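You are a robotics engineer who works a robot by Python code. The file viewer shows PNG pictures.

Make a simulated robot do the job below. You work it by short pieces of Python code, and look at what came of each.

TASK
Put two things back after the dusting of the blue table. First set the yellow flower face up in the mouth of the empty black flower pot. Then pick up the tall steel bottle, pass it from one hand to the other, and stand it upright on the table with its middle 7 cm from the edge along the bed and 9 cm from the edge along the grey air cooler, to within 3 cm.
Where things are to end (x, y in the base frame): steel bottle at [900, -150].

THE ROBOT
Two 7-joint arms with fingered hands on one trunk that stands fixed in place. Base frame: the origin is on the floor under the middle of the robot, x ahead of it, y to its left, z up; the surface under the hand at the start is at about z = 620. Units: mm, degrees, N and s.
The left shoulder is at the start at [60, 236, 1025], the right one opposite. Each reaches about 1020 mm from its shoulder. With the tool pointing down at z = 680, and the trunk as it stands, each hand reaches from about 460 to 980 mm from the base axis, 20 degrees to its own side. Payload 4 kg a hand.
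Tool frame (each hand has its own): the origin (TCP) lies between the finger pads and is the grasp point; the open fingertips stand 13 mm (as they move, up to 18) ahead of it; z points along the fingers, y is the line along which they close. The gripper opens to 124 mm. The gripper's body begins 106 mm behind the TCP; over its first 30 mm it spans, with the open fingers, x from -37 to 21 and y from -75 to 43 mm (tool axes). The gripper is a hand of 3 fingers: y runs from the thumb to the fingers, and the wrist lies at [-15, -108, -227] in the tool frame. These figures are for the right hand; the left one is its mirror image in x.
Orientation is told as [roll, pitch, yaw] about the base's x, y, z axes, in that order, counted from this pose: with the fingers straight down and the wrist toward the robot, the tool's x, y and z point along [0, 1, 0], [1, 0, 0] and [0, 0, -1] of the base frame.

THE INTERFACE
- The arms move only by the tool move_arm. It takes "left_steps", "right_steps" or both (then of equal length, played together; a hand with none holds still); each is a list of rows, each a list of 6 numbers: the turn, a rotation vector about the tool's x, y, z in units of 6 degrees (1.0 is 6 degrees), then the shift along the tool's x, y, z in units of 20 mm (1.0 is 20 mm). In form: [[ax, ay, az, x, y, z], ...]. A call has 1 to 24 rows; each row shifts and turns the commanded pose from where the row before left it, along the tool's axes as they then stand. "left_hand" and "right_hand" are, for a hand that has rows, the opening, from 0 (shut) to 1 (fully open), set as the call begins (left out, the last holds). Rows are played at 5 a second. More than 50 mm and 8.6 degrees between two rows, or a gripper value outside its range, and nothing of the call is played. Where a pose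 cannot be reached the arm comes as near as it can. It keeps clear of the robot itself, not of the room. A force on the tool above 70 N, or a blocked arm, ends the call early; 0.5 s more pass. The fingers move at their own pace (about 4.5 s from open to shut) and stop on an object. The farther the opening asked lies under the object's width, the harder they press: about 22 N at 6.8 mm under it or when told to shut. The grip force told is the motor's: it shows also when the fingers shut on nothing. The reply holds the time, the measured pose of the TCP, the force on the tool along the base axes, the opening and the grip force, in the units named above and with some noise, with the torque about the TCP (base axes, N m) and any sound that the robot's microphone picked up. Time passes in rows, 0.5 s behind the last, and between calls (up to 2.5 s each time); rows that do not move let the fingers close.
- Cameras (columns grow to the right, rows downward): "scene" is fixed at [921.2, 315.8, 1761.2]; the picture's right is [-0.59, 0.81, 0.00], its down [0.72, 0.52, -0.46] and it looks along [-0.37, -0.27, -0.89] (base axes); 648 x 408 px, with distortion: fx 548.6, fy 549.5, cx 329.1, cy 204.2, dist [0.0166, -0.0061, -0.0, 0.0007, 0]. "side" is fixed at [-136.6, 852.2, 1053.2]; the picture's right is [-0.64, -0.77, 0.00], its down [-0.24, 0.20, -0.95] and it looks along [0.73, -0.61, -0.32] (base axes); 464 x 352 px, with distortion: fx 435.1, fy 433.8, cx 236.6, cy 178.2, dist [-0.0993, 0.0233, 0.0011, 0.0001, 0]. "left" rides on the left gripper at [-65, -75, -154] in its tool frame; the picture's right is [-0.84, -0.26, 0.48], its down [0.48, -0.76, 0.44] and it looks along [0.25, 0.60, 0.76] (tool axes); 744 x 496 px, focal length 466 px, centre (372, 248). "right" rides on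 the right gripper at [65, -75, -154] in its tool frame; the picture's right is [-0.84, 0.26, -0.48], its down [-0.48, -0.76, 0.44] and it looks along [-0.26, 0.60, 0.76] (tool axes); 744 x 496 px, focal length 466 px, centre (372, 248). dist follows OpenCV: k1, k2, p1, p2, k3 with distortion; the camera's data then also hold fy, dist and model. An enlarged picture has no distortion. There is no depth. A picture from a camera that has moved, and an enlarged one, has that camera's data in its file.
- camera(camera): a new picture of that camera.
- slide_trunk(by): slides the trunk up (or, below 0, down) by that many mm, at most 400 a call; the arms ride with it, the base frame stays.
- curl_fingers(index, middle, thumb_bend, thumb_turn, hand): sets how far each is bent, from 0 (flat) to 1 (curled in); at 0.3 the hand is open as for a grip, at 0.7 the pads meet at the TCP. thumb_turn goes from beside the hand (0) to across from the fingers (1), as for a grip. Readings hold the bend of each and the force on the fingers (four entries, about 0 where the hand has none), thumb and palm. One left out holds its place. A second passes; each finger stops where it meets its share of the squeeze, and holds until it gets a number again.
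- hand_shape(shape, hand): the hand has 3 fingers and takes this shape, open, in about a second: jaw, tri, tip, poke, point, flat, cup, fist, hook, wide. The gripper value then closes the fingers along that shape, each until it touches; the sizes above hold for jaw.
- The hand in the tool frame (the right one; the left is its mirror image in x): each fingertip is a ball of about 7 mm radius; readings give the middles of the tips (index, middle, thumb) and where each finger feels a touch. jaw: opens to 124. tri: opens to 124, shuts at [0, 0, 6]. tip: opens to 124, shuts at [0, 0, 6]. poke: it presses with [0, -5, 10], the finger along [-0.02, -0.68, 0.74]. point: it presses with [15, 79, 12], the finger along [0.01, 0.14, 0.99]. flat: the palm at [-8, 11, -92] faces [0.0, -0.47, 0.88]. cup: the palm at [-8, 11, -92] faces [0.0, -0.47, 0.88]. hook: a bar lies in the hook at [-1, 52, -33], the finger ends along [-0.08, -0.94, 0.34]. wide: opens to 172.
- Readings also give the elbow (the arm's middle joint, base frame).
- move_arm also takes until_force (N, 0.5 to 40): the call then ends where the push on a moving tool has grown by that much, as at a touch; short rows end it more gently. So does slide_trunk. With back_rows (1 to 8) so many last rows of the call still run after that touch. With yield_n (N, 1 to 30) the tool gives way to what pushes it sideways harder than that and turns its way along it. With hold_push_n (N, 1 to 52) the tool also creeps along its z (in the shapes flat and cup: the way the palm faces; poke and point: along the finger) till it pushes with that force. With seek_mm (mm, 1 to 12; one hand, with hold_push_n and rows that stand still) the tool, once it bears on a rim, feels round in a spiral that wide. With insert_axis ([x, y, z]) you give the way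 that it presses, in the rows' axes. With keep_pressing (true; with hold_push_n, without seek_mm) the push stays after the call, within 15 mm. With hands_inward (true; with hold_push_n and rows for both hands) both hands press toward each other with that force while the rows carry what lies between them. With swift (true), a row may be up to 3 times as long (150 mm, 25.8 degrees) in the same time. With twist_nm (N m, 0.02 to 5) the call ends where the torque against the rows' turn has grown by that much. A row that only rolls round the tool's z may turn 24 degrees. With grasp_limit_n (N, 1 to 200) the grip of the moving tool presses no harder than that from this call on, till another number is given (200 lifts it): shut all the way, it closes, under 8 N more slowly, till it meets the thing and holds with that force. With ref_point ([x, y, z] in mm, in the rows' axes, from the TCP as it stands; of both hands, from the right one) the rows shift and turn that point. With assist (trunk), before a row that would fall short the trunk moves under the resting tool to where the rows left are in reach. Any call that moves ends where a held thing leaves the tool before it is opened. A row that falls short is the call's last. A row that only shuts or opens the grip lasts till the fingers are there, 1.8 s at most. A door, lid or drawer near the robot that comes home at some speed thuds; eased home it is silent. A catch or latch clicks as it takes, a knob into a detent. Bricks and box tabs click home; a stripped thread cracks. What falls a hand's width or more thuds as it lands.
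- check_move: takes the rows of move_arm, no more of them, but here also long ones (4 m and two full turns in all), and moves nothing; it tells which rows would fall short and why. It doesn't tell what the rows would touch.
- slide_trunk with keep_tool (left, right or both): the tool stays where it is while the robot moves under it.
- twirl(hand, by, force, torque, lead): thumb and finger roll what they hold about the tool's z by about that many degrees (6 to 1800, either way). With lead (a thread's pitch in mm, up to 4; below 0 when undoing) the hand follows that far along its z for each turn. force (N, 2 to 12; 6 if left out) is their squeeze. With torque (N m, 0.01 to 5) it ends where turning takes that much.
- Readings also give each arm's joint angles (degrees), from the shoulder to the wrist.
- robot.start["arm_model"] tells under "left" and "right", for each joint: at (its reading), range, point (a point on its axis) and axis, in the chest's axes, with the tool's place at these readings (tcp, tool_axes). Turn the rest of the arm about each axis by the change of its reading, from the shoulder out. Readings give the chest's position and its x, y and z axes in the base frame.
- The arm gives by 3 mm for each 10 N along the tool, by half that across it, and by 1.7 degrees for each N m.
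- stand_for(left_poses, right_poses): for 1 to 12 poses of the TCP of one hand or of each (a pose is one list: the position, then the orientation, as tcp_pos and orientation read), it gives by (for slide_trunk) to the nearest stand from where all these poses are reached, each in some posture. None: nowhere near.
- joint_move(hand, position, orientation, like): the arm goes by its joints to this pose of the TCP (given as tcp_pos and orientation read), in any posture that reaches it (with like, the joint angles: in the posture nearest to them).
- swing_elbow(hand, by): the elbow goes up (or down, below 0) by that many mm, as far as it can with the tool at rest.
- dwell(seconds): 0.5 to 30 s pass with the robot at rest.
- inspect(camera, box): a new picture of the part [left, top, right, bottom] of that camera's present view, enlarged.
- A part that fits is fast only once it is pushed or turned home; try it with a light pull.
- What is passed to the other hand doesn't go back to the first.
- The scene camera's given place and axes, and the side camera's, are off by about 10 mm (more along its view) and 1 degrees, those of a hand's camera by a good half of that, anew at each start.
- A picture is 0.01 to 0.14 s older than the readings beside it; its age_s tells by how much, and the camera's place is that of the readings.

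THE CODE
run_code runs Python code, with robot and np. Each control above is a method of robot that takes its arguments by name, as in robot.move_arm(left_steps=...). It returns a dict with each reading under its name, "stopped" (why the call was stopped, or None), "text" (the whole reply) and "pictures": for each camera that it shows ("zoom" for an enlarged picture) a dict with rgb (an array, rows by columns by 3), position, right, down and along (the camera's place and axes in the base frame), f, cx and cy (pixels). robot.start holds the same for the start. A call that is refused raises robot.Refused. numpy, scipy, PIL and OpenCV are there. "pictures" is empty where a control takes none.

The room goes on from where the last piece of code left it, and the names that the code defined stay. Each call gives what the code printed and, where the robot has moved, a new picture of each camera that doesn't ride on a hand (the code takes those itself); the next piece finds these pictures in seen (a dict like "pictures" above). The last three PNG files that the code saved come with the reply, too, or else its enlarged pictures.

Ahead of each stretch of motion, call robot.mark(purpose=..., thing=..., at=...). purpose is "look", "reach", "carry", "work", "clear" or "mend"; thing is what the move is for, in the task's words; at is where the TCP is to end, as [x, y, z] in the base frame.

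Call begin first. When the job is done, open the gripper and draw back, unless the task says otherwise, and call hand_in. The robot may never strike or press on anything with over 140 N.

Request:
begin()

```text
The code runs in /workdir/runs/start0.
time_s: 0.0
left_tcp_pos: [605.6, 362.6, 968.4]
left_orientation: [0.0, 0.1, -0.1]
left_contact_force: [0.2, -0.2, -0.1]
left_ft_torque: [0.01, -0.01, 0.0]
left_gripper_width: 123.9
left_grip_force: 0.2
left_shape: jaw
left_bend: [0.3, 0.3, 0.3, 0.98]
left_finger forces: [0.0, 0.0, 0.0, 0.0, 0.0, 0.0]
left_fingertips: [[-8.2, 69.0, 5.3], [8.9, 68.9, 3.9], [0.8, -69.0, 2.7]]
left_joint angles: [-17.1, 12.1, -30.3, 113.1, -11.4, 16.3, -7.3]
left_elbow: [175.9, 352.6, 1388.5]
right_tcp_pos: [669.6, -217.5, 921.5]
right_orientation: [0.0, 0.1, 0.1]
right_contact_force: [0.5, -0.1, -0.8]
right_ft_torque: [-0.02, 0.0, 0.0]
right_gripper_width: 123.4
right_grip_force: 0.1
right_shape: jaw
right_bend: [0.3, 0.3, 0.3, 0.98]
right_finger forces: [0.0, 0.0, 0.0, 0.1, 0.1, 0.1]
right_fingertips: [[7.6, 67.9, 4.8], [-8.7, 69.0, 5.3], [0.1, -68.8, 1.5]]
right_joint angles: [-40.0, 32.5, -45.1, 107.9, 10.9, 10.9, -9.6]
right_elbow: [261.7, -218.4, 1371.4]
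trunk travel left (down, up): [-388.0, 202.0]
chest position: [3.1, 1.2, 1024.4]
chest axes: [[1.0, 0.0, -0.0019], [0.0, 1.0, -0.0005], [0.0019, 0.0005, 1.0]]
at 0 s; pictures: scene, side
```

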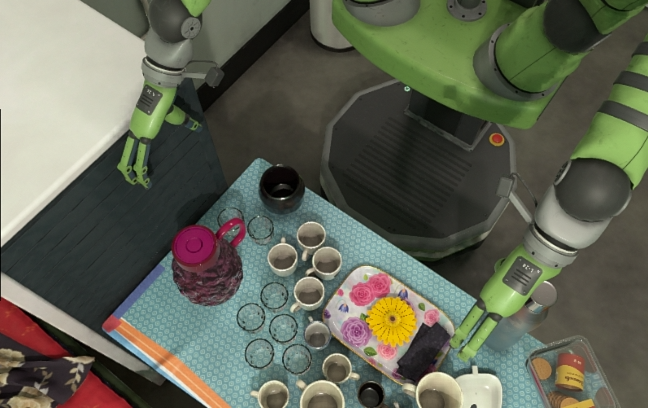

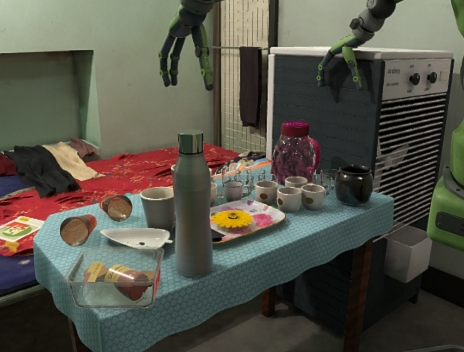

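```python
import json, cv2
from PIL import Image
print(robot.start.keys())
for k,v in robot.start['pictures'].items():
    print(k,{a:b for a,b in v.items() if a!='rgb'})
print(robot.start['arm_model'])
def save(p,name,scale=1):
    im=Image.fromarray(np.asarray(p['rgb']).astype(np.uint8))
    if scale!=1: im=im.resize((int(im.width*scale),int(im.height*scale)),Image.LANCZOS)
    im.save(name)
S0=robot.start['pictures']
save(S0['scene'],'scene0.png',2); save(S0['side'],'side0.png',3)
```

```text
dict_keys(['stopped', 'text', 'time_s', 'left_tcp_pos', 'left_orientation', 'left_contact_force', 'left_ft_torque', 'left_gripper_width', 'left_grip_force', 'left_shape', 'left_bend', 'left_finger forces', 'left_fingertips', 'left_joint angles', 'left_elbow', 'right_tcp_pos', 'right_orientation', 'right_contact_force', 'right_ft_torque', 'right_gripper_width', 'right_grip_force', 'right_shape', 'right_bend', 'right_finger forces', 'right_fingertips', 'right_joint angles', 'right_elbow', 'trunk travel left (down, up)', 'chest position', 'chest axes', 'pictures', 'arm_model'])
scene {'position': array([ 921.2,  315.8, 1761.2]), 'right': array([-0.5893,  0.8079,  0.    ]), 'down': array([ 0.7157,  0.522 , -0.4641]), 'along': array([-0.3749, -0.2735, -0.8858]), 'f': 548.6, 'cx': 329.1, 'cy': 204.2, 'fy': 549.5, 'dist': array([ 0.0166, -0.0061, -0.    ,  0.0007,  0.    ]), 'model': 'radial', 'age_s': 0.054}
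right {'position': array([ 595.7, -151.3, 1075.5]), 'right': array([ 0.2567, -0.8379,  0.4817]), 'down': array([-0.7609, -0.4824, -0.434 ]), 'along': array([ 0.596 , -0.2552, -0.7614]), 'f': 465.8, 'cx': 372.0, 'cy': 248.0, 'age_s': 0.042}
left {'position': array([ 530.6,  298.3, 1122.6]), 'right': array([-0.2574, -0.8378, -0.4814]), 'down': array([-0.7603,  0.4831, -0.4343]), 'along': array([ 0.5964,  0.2542, -0.7614]), 'f': 465.8, 'cx': 372.0, 'cy': 248.0, 'age_s': 0.049}
side {'position': array([-136.6,  852.2, 1053.2]), 'right': array([-0.641 , -0.7675,  0.    ]), 'down': array([-0.2427,  0.2027, -0.9487]), 'along': array([ 0.7282, -0.6081, -0.3162]), 'f': 435.1, 'cx': 236.6, 'cy': 178.2, 'fy': 433.8, 'dist': array([-0.0993,  0.0233,  0.0011,  0.0001,  0.    ]), 'model': 'radial', 'age_s': 0.024}
{'left': {'at': [-17.12, 12.1, -30.28, 113.09, -11.43, 16.28, -7.33], 'range': [[-129.0, 129.0], [-84.0, 118.0], [-147.0, 147.0], [2.0, 147.0], [-164.0, 164.0], [-115.0, 115.0], [-172.0, 172.0]], 'point': [[58.3, 176.2, -161.2], [58.0, 235.1, 0.5], [81.7, 268.1, 112.7], [174.5, 351.4, 364.6], [291.6, 368.1, 323.7], [494.1, 377.1, 173.0], [536.3, 377.2, 117.2]], 'axis': [[-0.0018, 0.3425, 0.9395], [0.2951, 0.8979, -0.3267], [-0.1985, -0.2769, -0.9402], [-0.2164, 0.948, -0.2335], [-0.8015, -0.0359, 0.597], [-0.1016, 0.9919, -0.0767], [-0.6041, -0.0003, 0.7969]], 'slides': [False, False, False, False, False, False, False], 'tcp': [602.3, 362.1, -53.4], 'tool_axes': [[0.0, 1.0, 0.0004], [1.0, -0.0001, 0.0029], [0.0029, 0.0004, -1.0]]}, 'right': {'at': [-39.96, 32.47, -45.13, 107.9, 10.9, 10.93, -9.56], 'range': [[-129.0, 129.0], [-84.0, 118.0], [-147.0, 147.0], [2.0, 147.0], [-164.0, 164.0], [-115.0, 115.0], [-172.0, 172.0]], 'point': [[58.3, -177.0, -161.3], [58.0, -236.1, 0.3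], [106.9, -232.0, 109.0], [256.7, -223.3, 346.7], [371.3, -225.9, 296.2], [558.7, -233.7, 127.1], [601.0, -233.6, 71.3]], 'axis': [[0.0018, 0.3433, -0.9392], [-0.6427, 0.7199, 0.2619], [0.4097, 0.0341, 0.9116], [0.0054, 0.9992, -0.0398], [0.7422, -0.0307, -0.6695], [0.132, 0.9861, 0.1011], [0.6042, 0.0009, -0.7969]], 'slides': [False, False, False, False, False, False, False], 'tcp': [667.0, -218.4, -99.3], 'tool_axes': [[-0.0004, 1.0, 0.0007], [1.0, 0.0004, 0.0029], [0.0029, 0.0008, -1.0]]}}
at 0 s; pictures: scene0.png, side0.png
```

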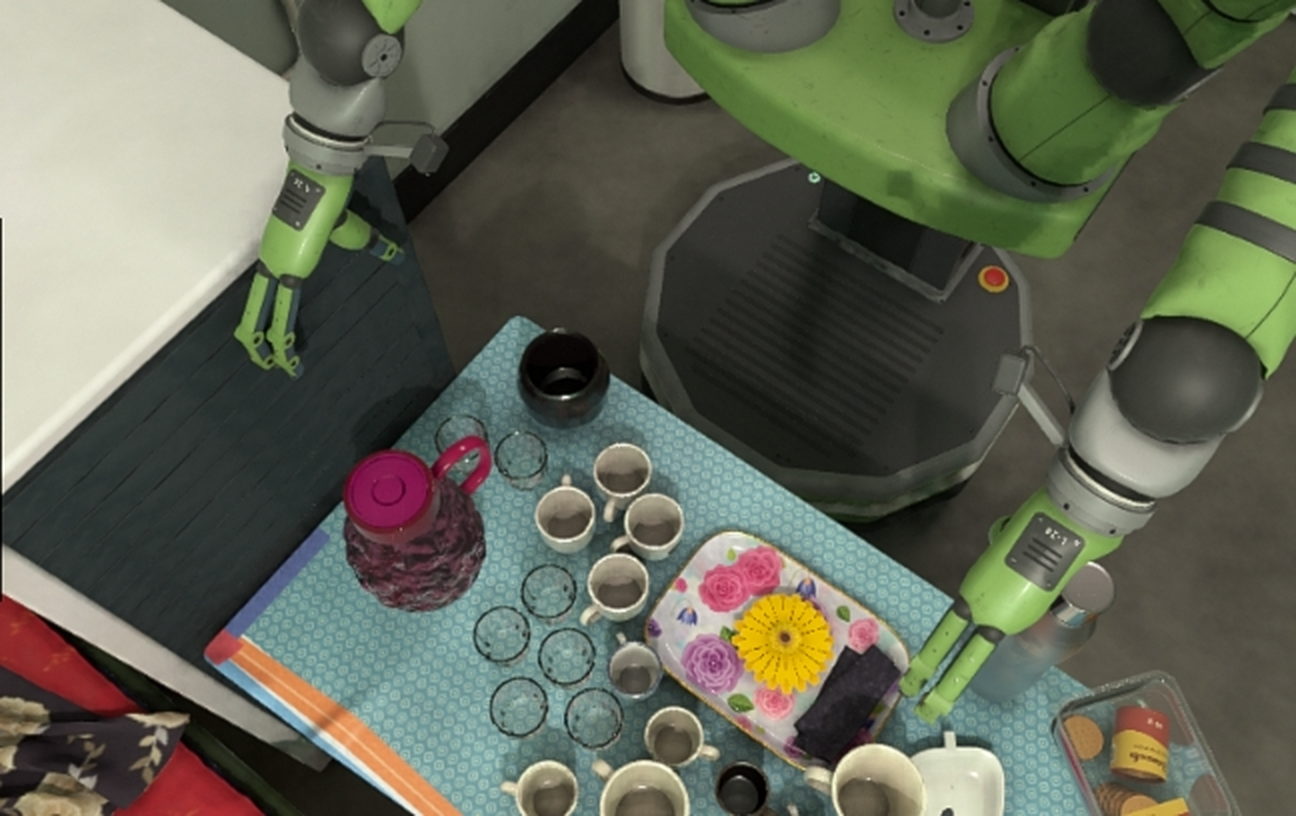

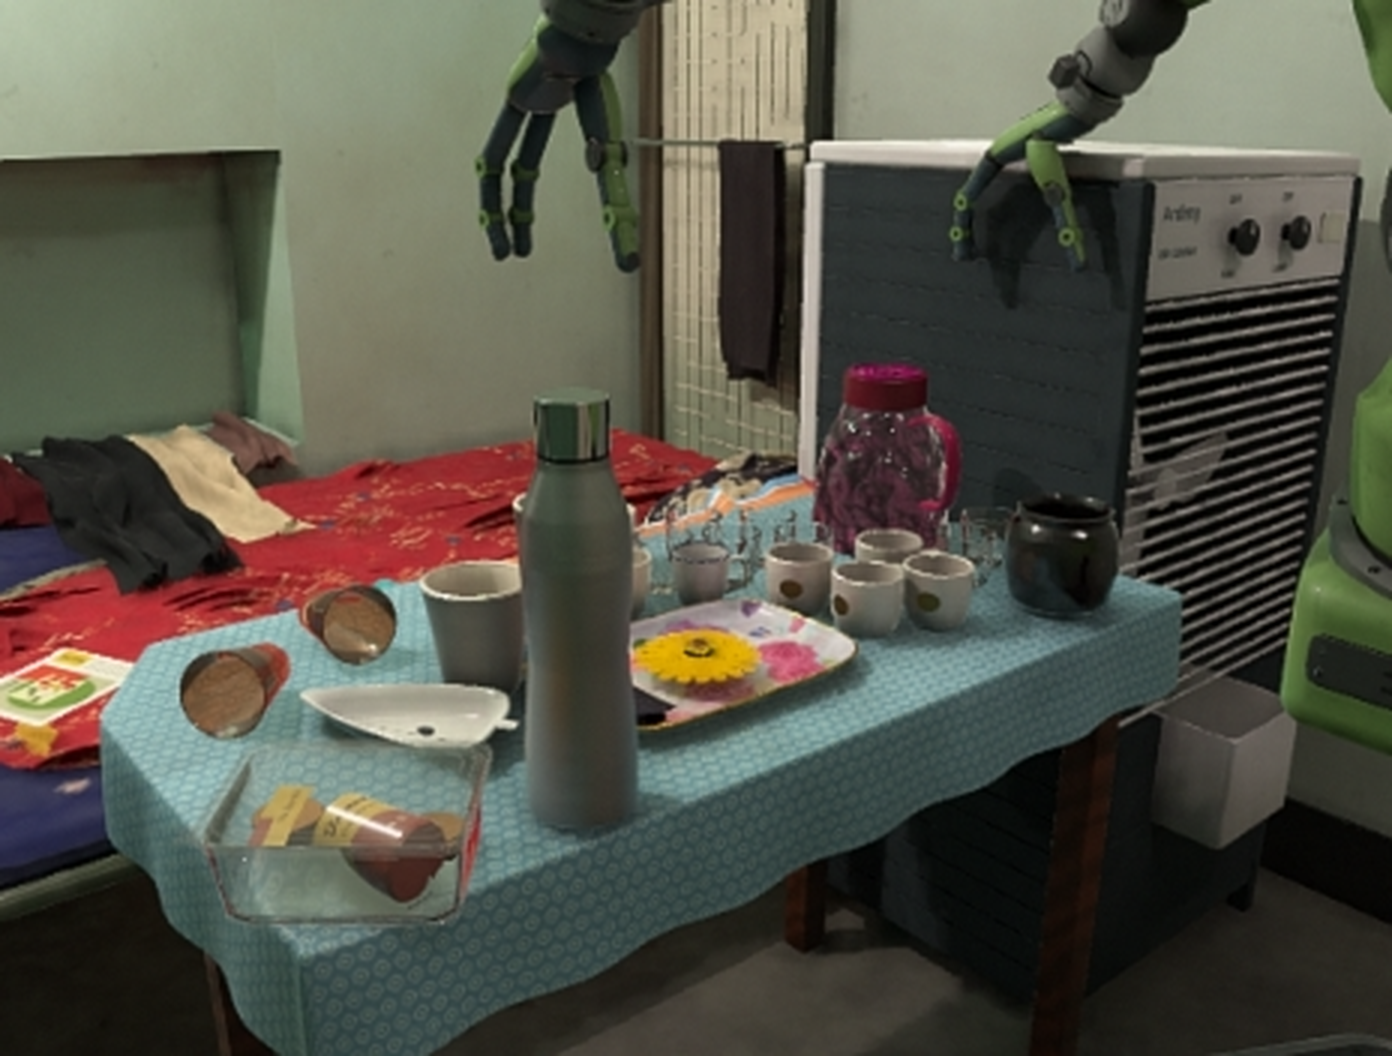

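```python
save(S0['left'],'left0.png',2); save(S0['right'],'right0.png',2)
```

```text
at 0 s; pictures: left0.png, right0.png
```

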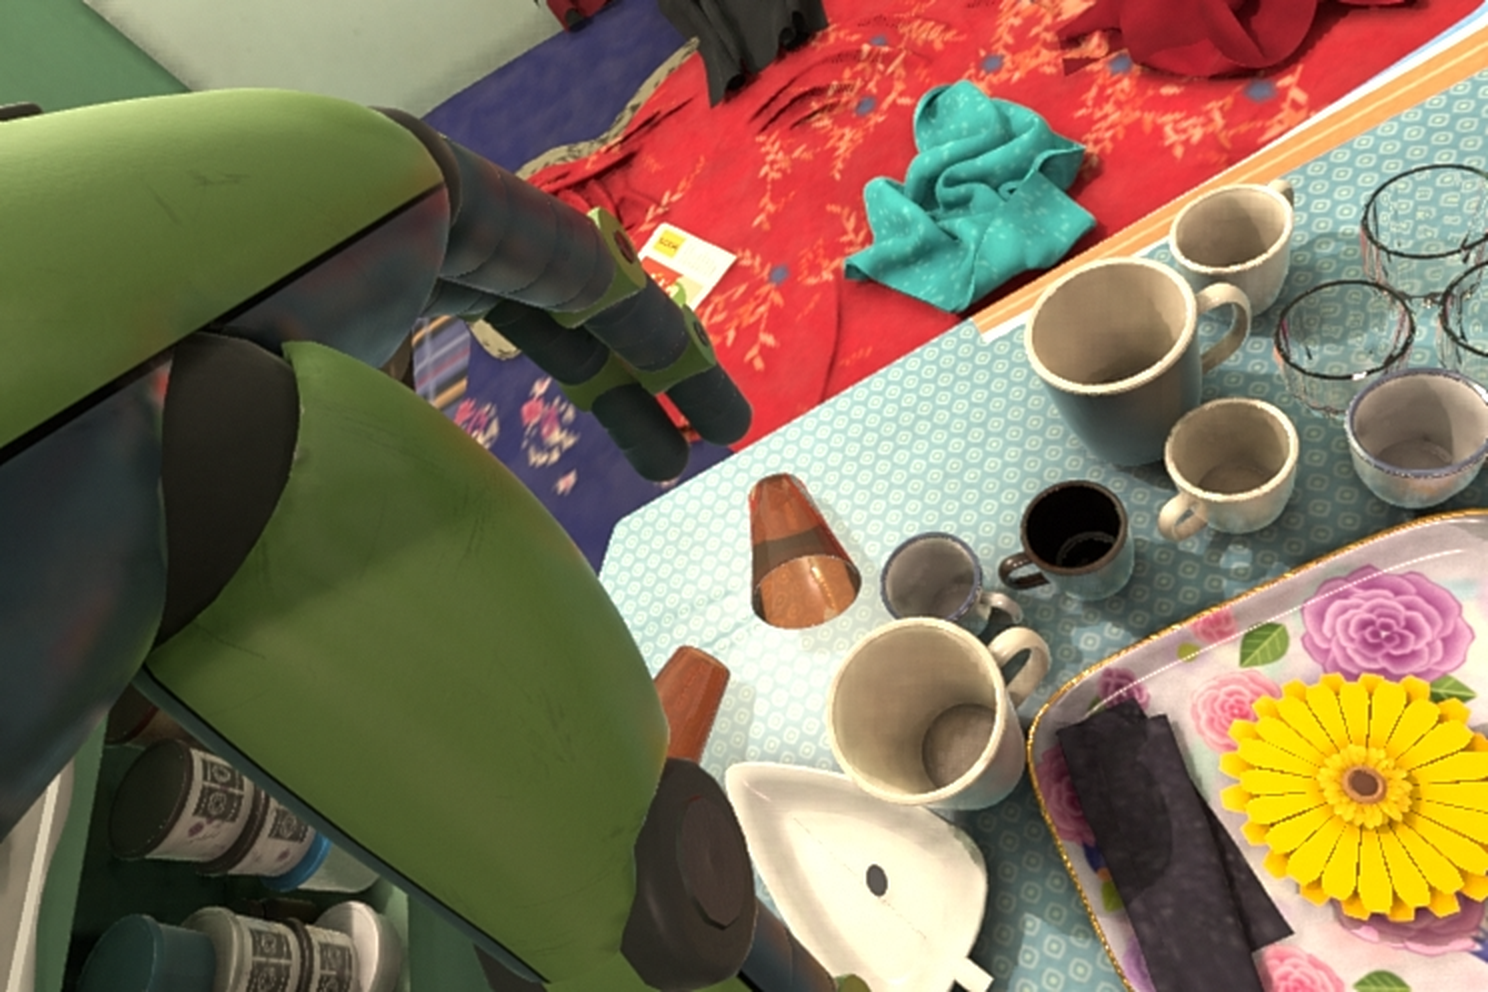

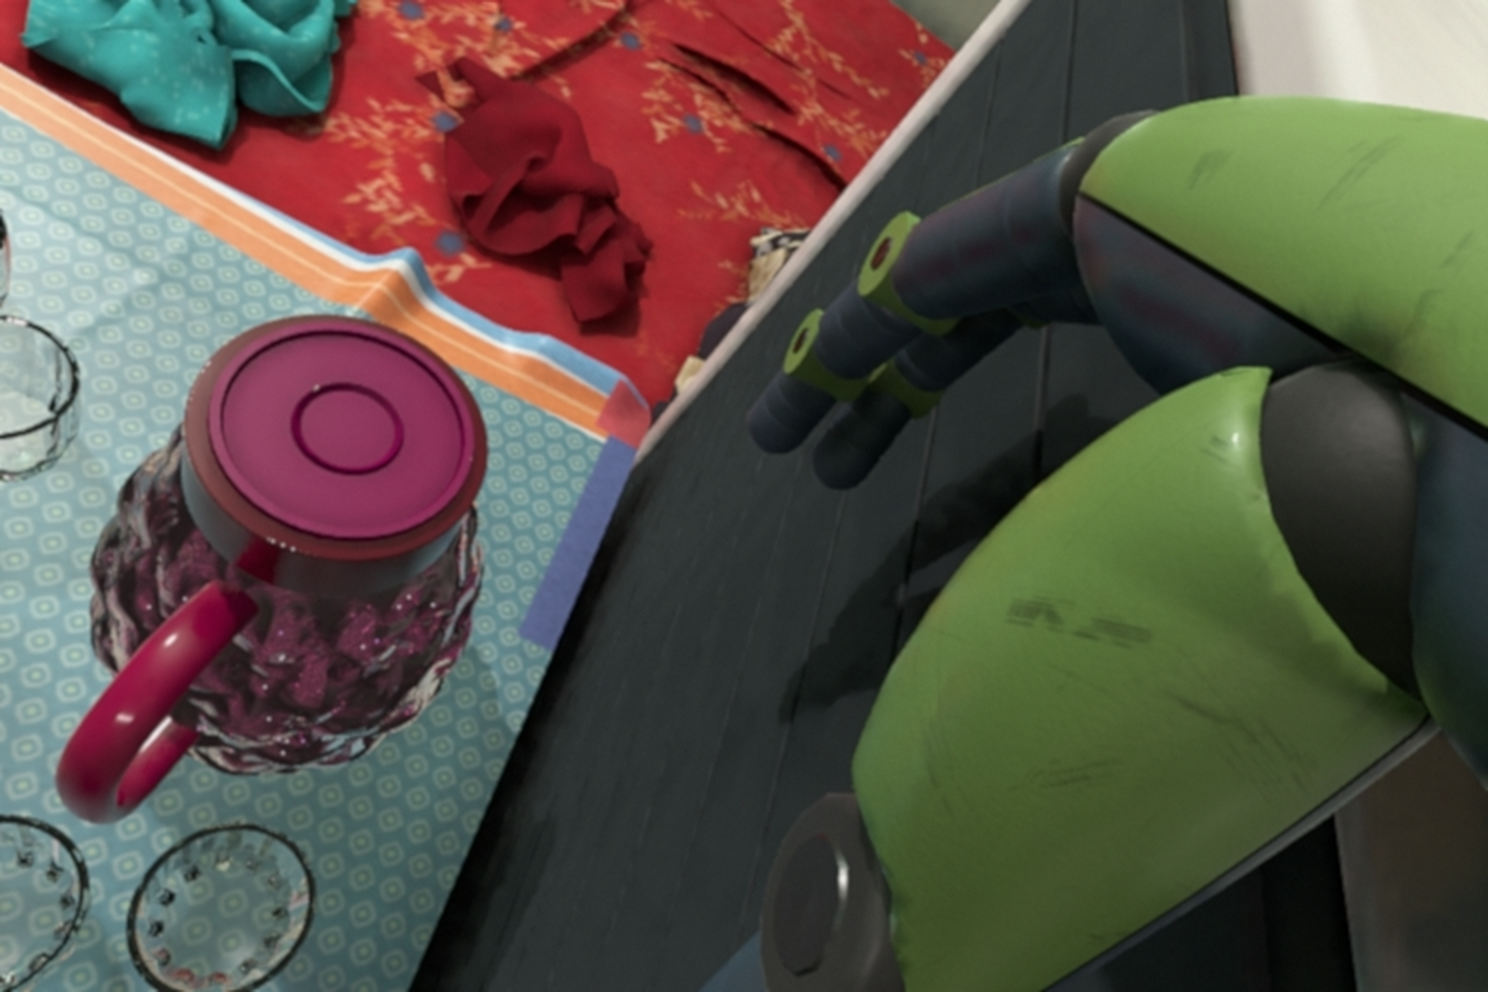

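```python
def ray(p,u,v):
    f=p['f']; fy=p.get('fy',f)
    if 'dist' in p and p['dist'] is not None:
        K=np.array([[f,0,p['cx']],[0,fy,p['cy']],[0,0,1.]])
        xy=cv2.undistortPoints(np.array([[[u,v]]],float),K,np.array(p['dist'],float))[0,0]
    else:
        xy=np.array([(u-p['cx'])/f,(v-p['cy'])/fy])
    d=np.array(p['right'])*xy[0]+np.array(p['down'])*xy[1]+np.array(p['along'])
    return np.array(p['position'],float),d/np.linalg.norm(d)
def onz(p,u,v,z):
    o,d=ray(p,u,v); return o+d*(z-o[2])/d[2]
def proj(p,X):
    X=np.atleast_2d(np.array(X,float))-np.array(p['position'])
    c=np.stack([X@np.array(p['right']),X@np.array(p['down']),X@np.array(p['along'])],1)
    f=p['f']; fy=p.get('fy',f)
    K=np.array([[f,0,p['cx']],[0,fy,p['cy']],[0,0,1.]])
    d=np.array(p['dist'],float) if p.get('dist') is not None else np.zeros(5)
    uv,_=cv2.projectPoints(c,np.zeros(3),np.zeros(3),K,d)
    return uv[:,0,:]
def tri(*rays):
    A=np.zeros((3,3));b=np.zeros(3)
    for o,d in rays:
        M=np.eye(3)-np.outer(d,d);A+=M;b+=M@o
    X=np.linalg.solve(A,b)
    return X,[float(np.linalg.norm(np.cross(X-o,d))) for o,d in rays]
def meta(p): return {a:b for a,b in p.items() if a!='rgb'}
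Z={}
Z['sf']=robot.inspect(camera='side',box=[195,185,295,255])['pictures']['zoom']
Z['cf']=robot.inspect(camera='scene',box=[320,255,470,390])['pictures']['zoom']
Z['sp']=robot.inspect(camera='side',box=[315,150,400,220])['pictures']['zoom']
for k in ['sf','cf','sp']:
    print(Z[k]['rgb'].shape,meta(Z[k])); save(Z[k],k+'.png')
```

```text
(354, 464, 3) {'position': array([-136.6,  852.2, 1053.2]), 'right': array([-0.641 , -0.7675,  0.    ]), 'down': array([-0.2427,  0.2027, -0.9487]), 'along': array([ 0.7282, -0.6081, -0.3162]), 'f': 2010.1, 'cx': 192.9, 'cy': -17.3, 'age_s': 0.024}
(411, 648, 3) {'position': array([ 921.2,  315.8, 1761.2]), 'right': array([-0.5893,  0.8079,  0.    ]), 'down': array([ 0.7157,  0.522 , -0.4641]), 'along': array([-0.3749, -0.2735, -0.8858]), 'f': 1673.9, 'cx': 123.3, 'cy': -154.6, 'age_s': 0.054}
(354, 464, 3) {'position': array([-136.6,  852.2, 1053.2]), 'right': array([-0.641 , -0.7675,  0.    ]), 'down': array([-0.2427,  0.2027, -0.9487]), 'along': array([ 0.7282, -0.6081, -0.3162]), 'f': 2163.5, 'cx': -375.9, 'cy': 143.1, 'age_s': 0.024}
at 0 s; pictures: sf.png, cf.png, sp.png
```

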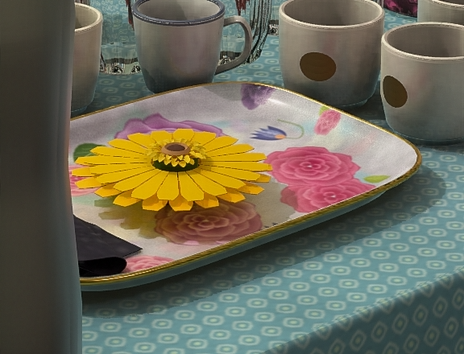

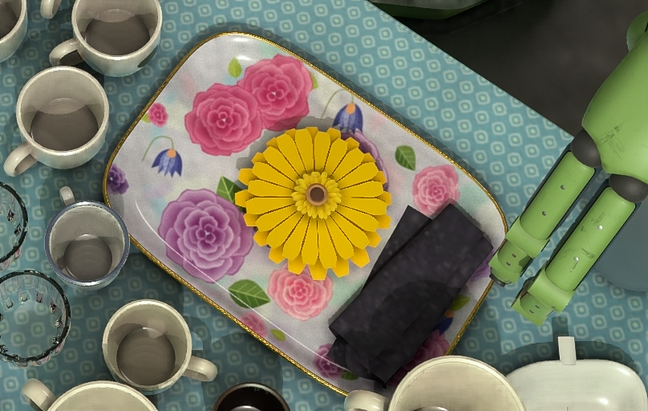

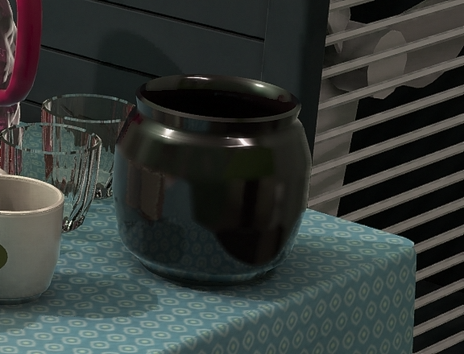

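```python
Z['sf2']=robot.inspect(camera='side',box=[205,200,260,240])['pictures']['zoom']
Z['lf']=robot.inspect(camera='left',box=[590,325,744,475])['pictures']['zoom']
Z['cp']=robot.inspect(camera='scene',box=[240,150,330,220])['pictures']['zoom']
for k in ['sf2','lf','cp']:
    print(Z[k]['rgb'].shape,meta(Z[k])); save(Z[k],k+'.png',2)
```

```text
(354, 464, 3) {'position': array([-136.6,  852.2, 1053.2]), 'right': array([-0.641 , -0.7675,  0.    ]), 'down': array([-0.2427,  0.2027, -0.9487]), 'along': array([ 0.7282, -0.6081, -0.3162]), 'f': 3663.7, 'cx': 266.5, 'cy': -176.5, 'age_s': 0.024}
(496, 744, 3) {'position': array([ 530.6,  298.3, 1122.6]), 'right': array([-0.2574, -0.8378, -0.4814]), 'down': array([-0.7603,  0.4831, -0.4343]), 'along': array([ 0.5964,  0.2542, -0.7614]), 'f': 1540.4, 'cx': -486.1, 'cy': -254.6, 'age_s': 0.049}
(411, 648, 3) {'position': array([ 921.2,  315.8, 1761.2]), 'right': array([-0.5893,  0.8079,  0.    ]), 'down': array([ 0.7157,  0.522 , -0.4641]), 'along': array([-0.3749, -0.2735, -0.8858]), 'f': 3225.3, 'cx': 583.1, 'cy': 318.0, 'age_s': 0.054}
at 0 s; pictures: sf2.png, lf.png, cp.png
```

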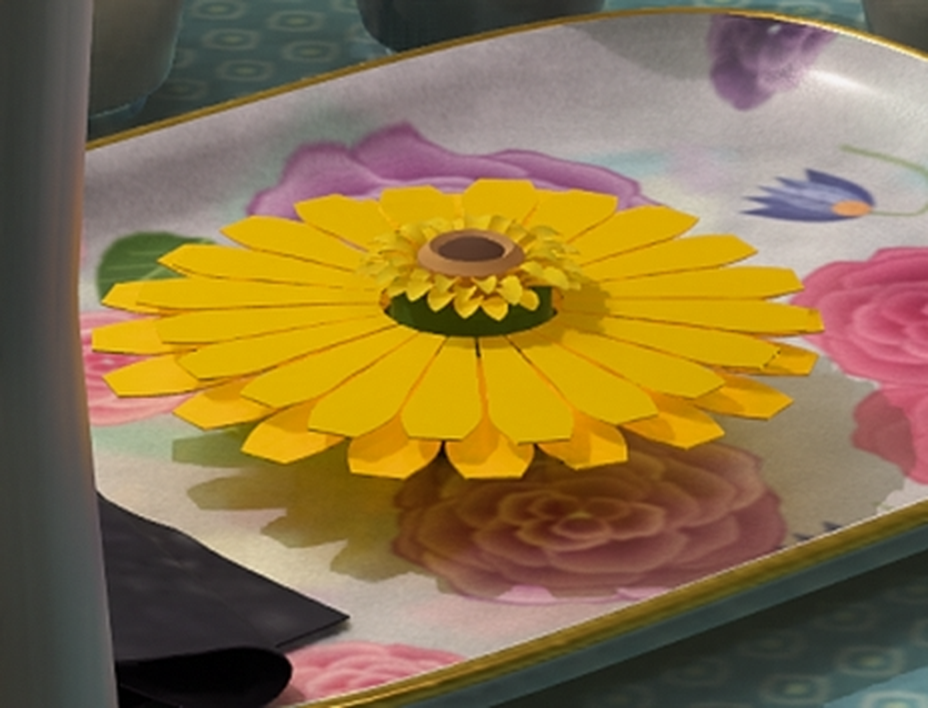

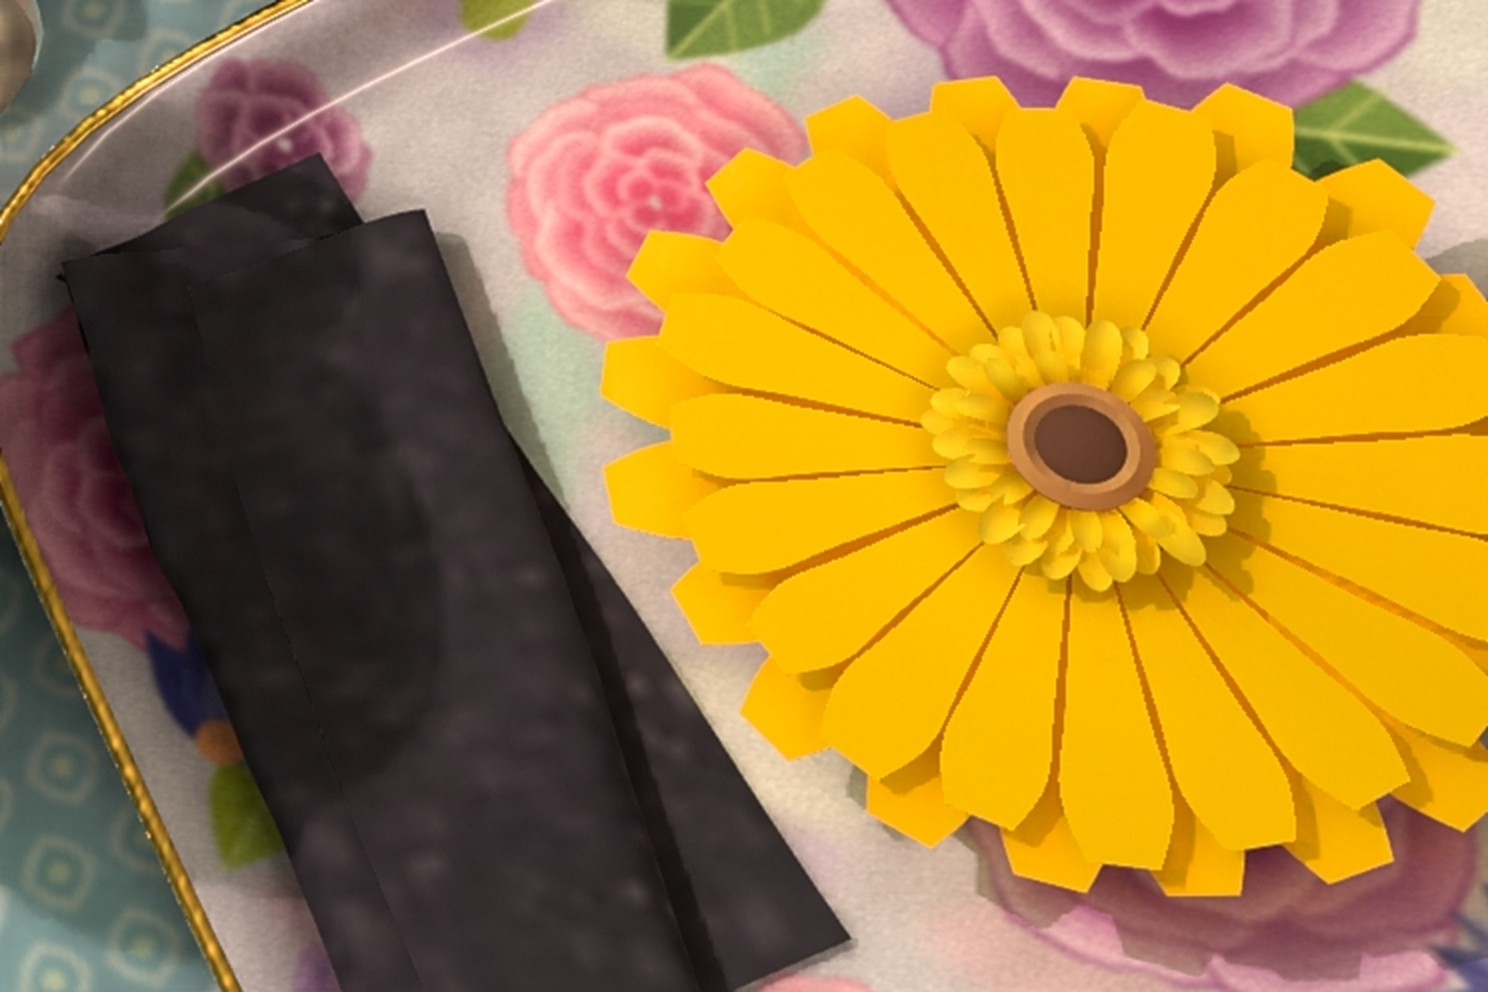

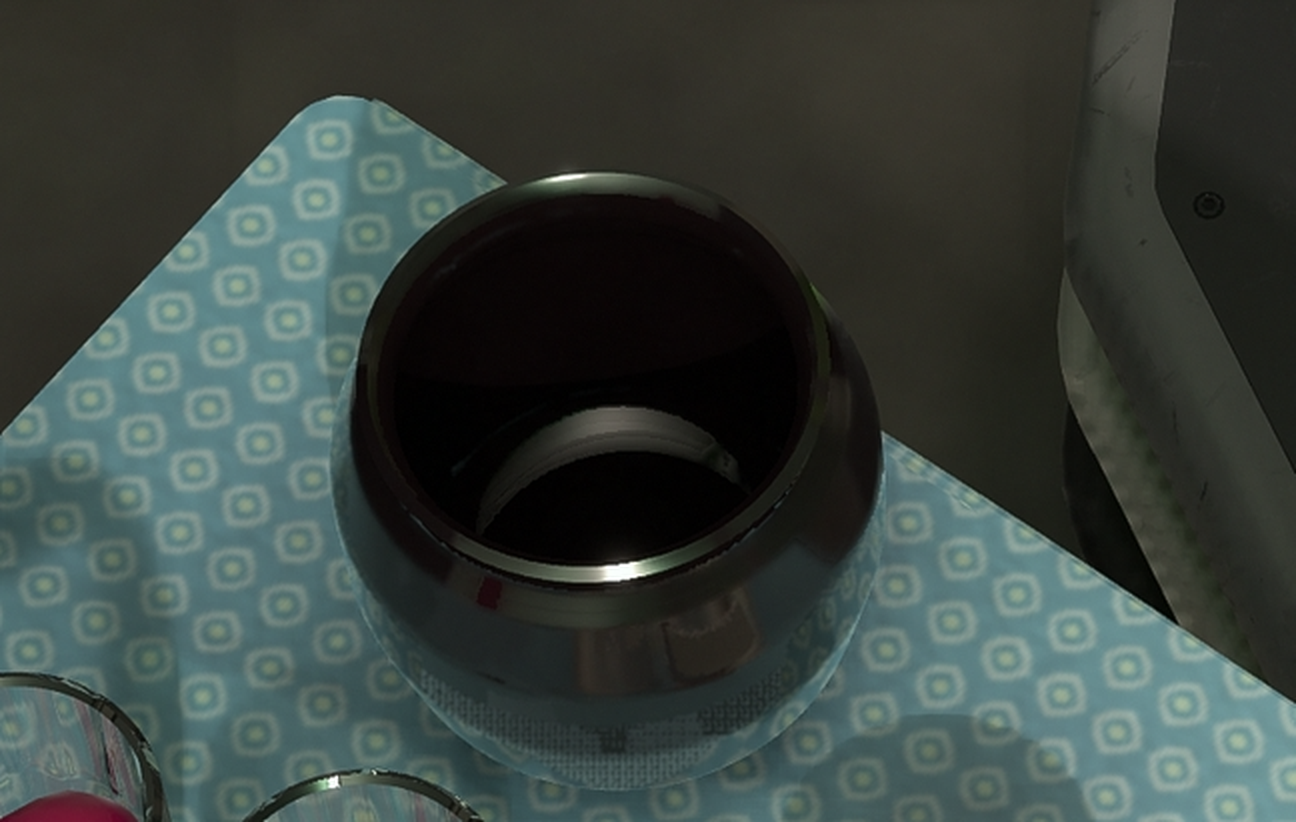

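```python
np.set_printoptions(precision=1,suppress=True,linewidth=160)
r1=ray(Z['sf2'],236,122.5); r2=ray(Z['lf'],540,221.5); r3=ray(Z['cf'],316,194)
print(tri(r1,r2,r3),tri(r1,r2),tri(r2,r3),tri(r1,r3))
print('pot',tri(ray(Z['cp'],298,188),ray(Z['sp'],218,97)))
Z['sl']=robot.inspect(camera='side',box=[140,10,240,100])['pictures']['zoom']
Z['sr']=robot.inspect(camera='side',box=[300,20,390,100])['pictures']['zoom']
Z['sb']=robot.inspect(camera='side',box=[150,120,240,285])['pictures']['zoom']
for k in ['sl','sr','sb']:
    print(Z[k]['rgb'].shape,meta(Z[k])); save(Z[k],k+'.png',3)
```

```text
(array([598.7, 240. , 650. ]), [8.502543904529984, 5.861015485659445, 10.62144820589976]) (array([607.2, 239.2, 642.1]), [2.481732354248099, 2.4817323542481953]) (array([599.1, 239.7, 682.3]), [2.6955859227943657, 2.6955859227943533]) (array([594.2, 241.9, 649.4]), [8.854156234486558, 8.854156234486485])
pot (array([ 506.6, -116.2,  713.8]), [12.308792322273758, 12.308792322273556])
(354, 464, 3) {'position': array([-136.6,  852.2, 1053.2]), 'right': array([-0.6, -0.8,  0. ]), 'down': array([-0.2,  0.2, -0.9]), 'along': array([ 0.7, -0.6, -0.3]), 'f': 1647.6, 'cx': 412.1, 'cy': 652.5, 'age_s': 0.024}
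(354, 464, 3) {'position': array([-136.6,  852.2, 1053.2]), 'right': array([-0.6, -0.8,  0. ]), 'down': array([-0.2,  0.2, -0.9]), 'along': array([ 0.7, -0.6, -0.3]), 'f': 1832.2, 'cx': -234.0, 'cy': 686.6, 'age_s': 0.024}
(354, 464, 3) {'position': array([-136.6,  852.2, 1053.2]), 'right': array([-0.6, -0.8,  0. ]), 'down': array([-0.2,  0.2, -0.9]), 'along': array([ 0.7, -0.6, -0.3]), 'f': 924.1, 'cx': 321.2, 'cy': 124.7, 'age_s': 0.024}
at 0 s; pictures: sl.png, sr.png, sb.png
```

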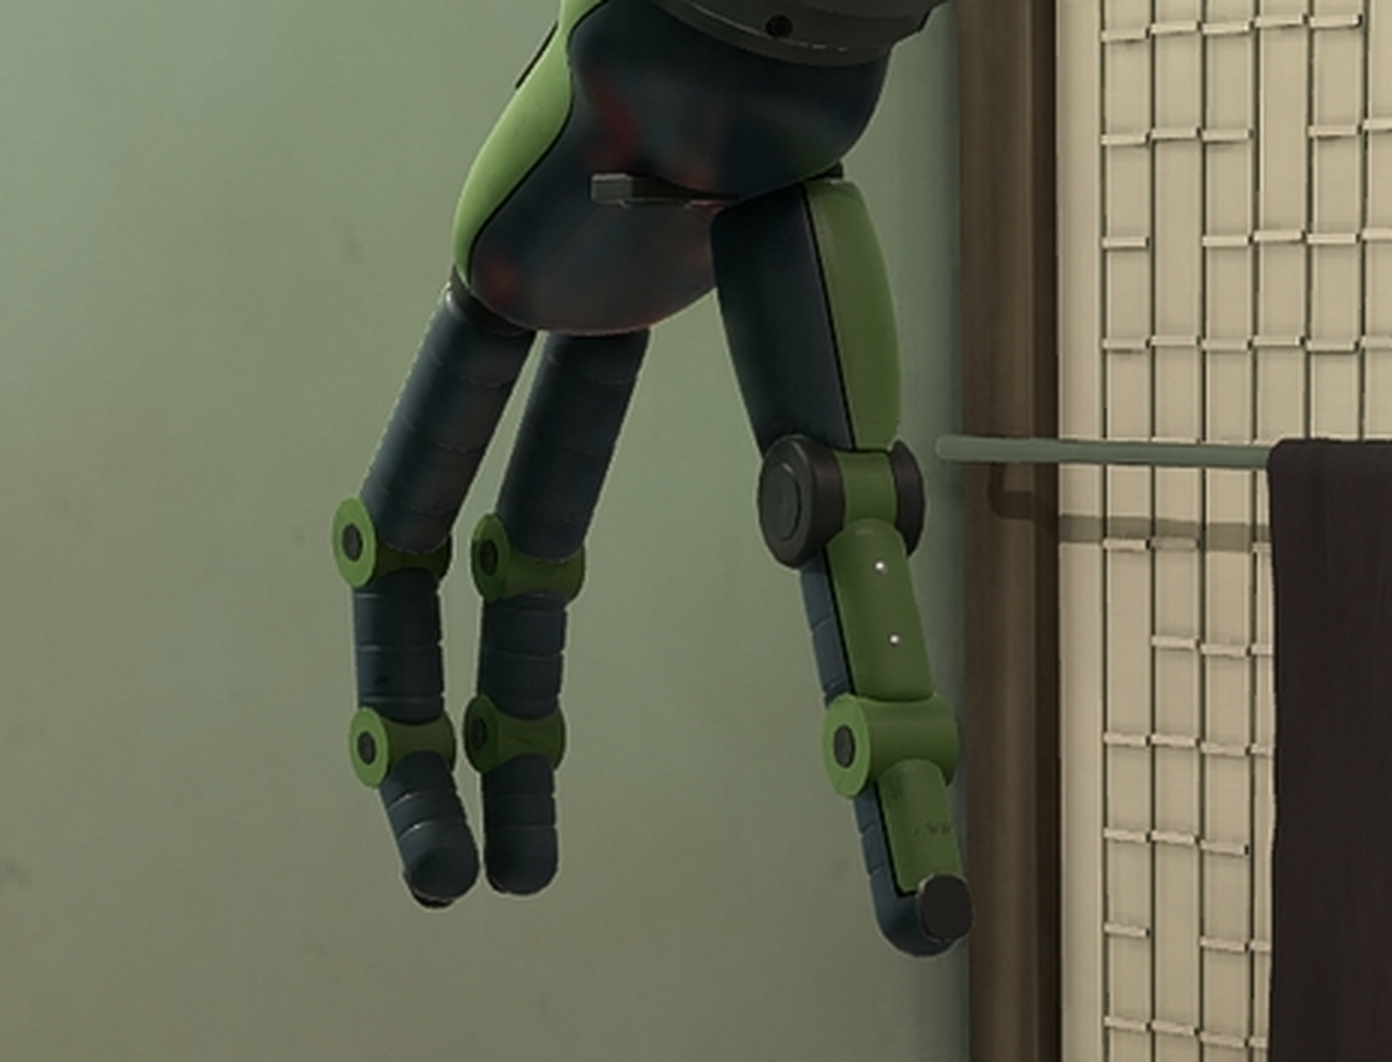

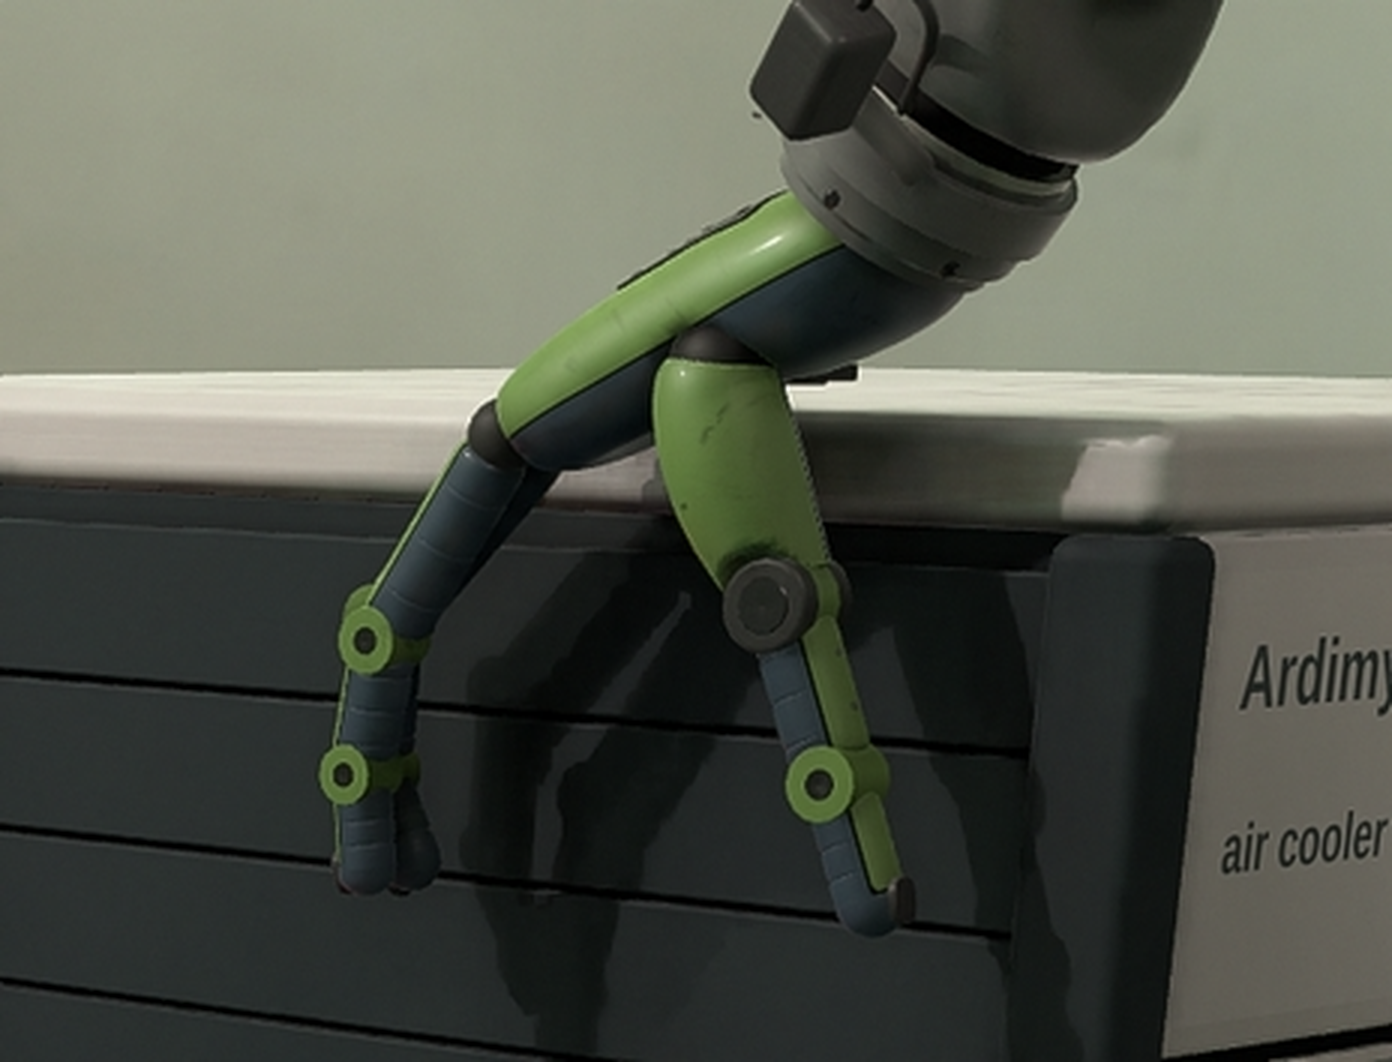

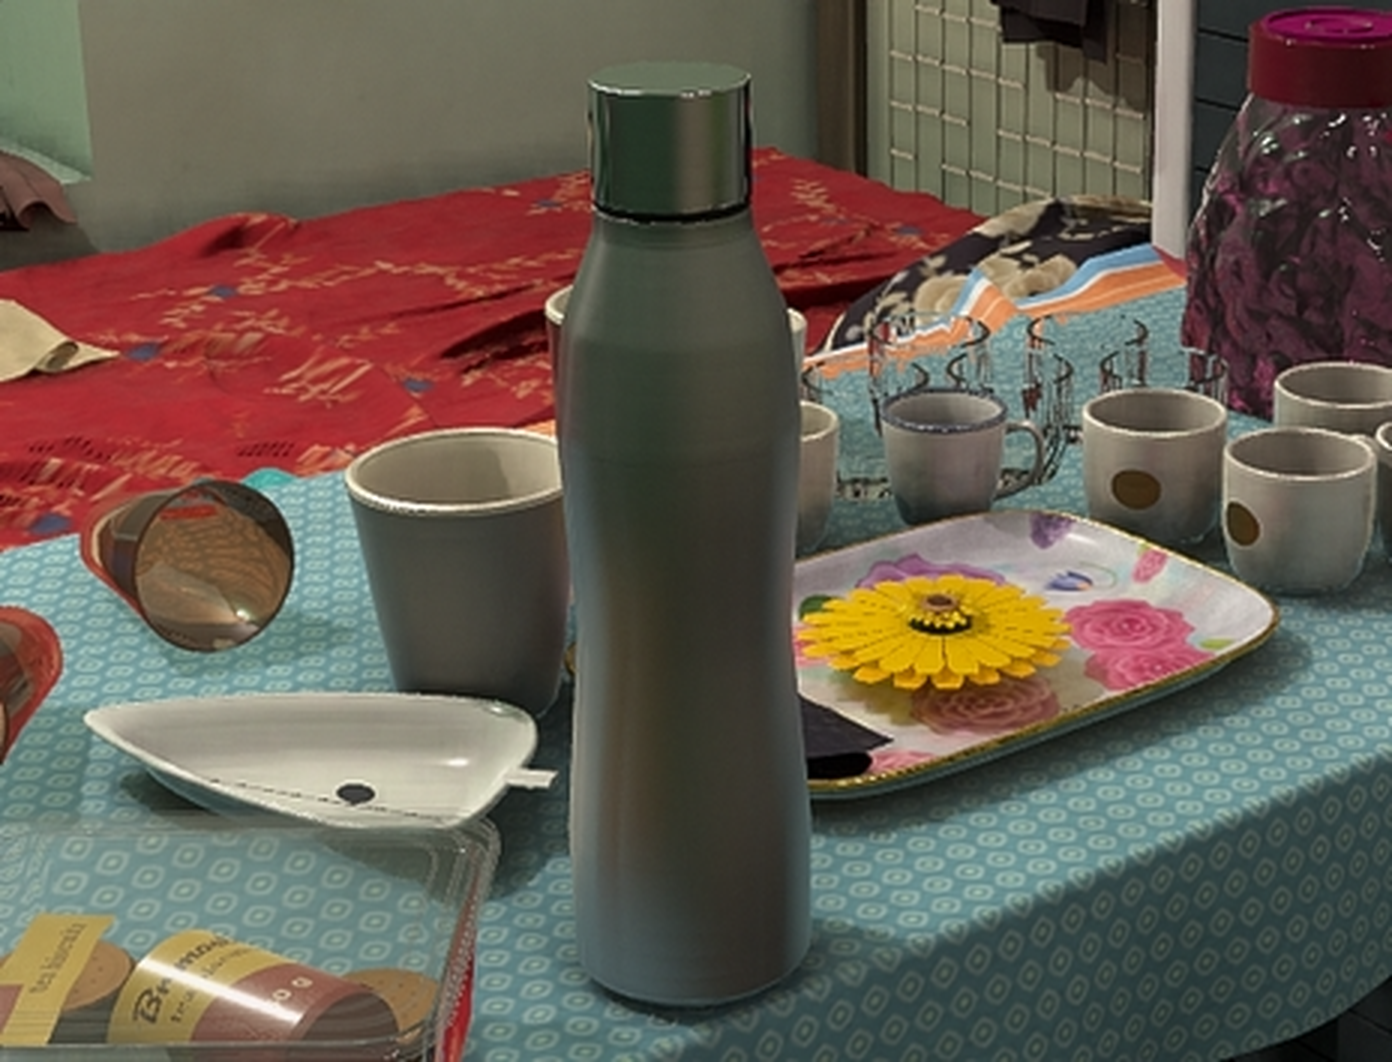

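```python
Z['cl']=robot.inspect(camera='scene',box=[430,270,580,380])['pictures']['zoom']
Z['cr']=robot.inspect(camera='scene',box=[100,100,220,200])['pictures']['zoom']
Z['cg']=robot.inspect(camera='scene',box=[90,200,330,400])['pictures']['zoom']
for k in ['cl','cr','cg']:
    print(Z[k]['rgb'].shape,meta(Z[k])); save(Z[k],k+'.png',2)
```

```text
(411, 648, 3) {'position': array([ 921.2,  315.8, 1761.2]), 'right': array([-0.6,  0.8,  0. ]), 'down': array([ 0.7,  0.5, -0.5]), 'along': array([-0.4, -0.3, -0.9]), 'f': 2054.0, 'cx': -332.1, 'cy': -245.2, 'age_s': 0.054}
(411, 648, 3) {'position': array([ 921.2,  315.8, 1761.2]), 'right': array([-0.6,  0.8,  0. ]), 'down': array([ 0.7,  0.5, -0.5]), 'along': array([-0.4, -0.3, -0.9]), 'f': 2259.6, 'cx': 1019.4, 'cy': 427.9, 'age_s': 0.054}
(411, 648, 3) {'position': array([ 921.2,  315.8, 1761.2]), 'right': array([-0.6,  0.8,  0. ]), 'down': array([ 0.7,  0.5, -0.5]), 'along': array([-0.4, -0.3, -0.9]), 'f': 1130.2, 'cx': 568.8, 'cy': 8.6, 'age_s': 0.054}
at 0 s; pictures: cl.png, cr.png, cg.png
```

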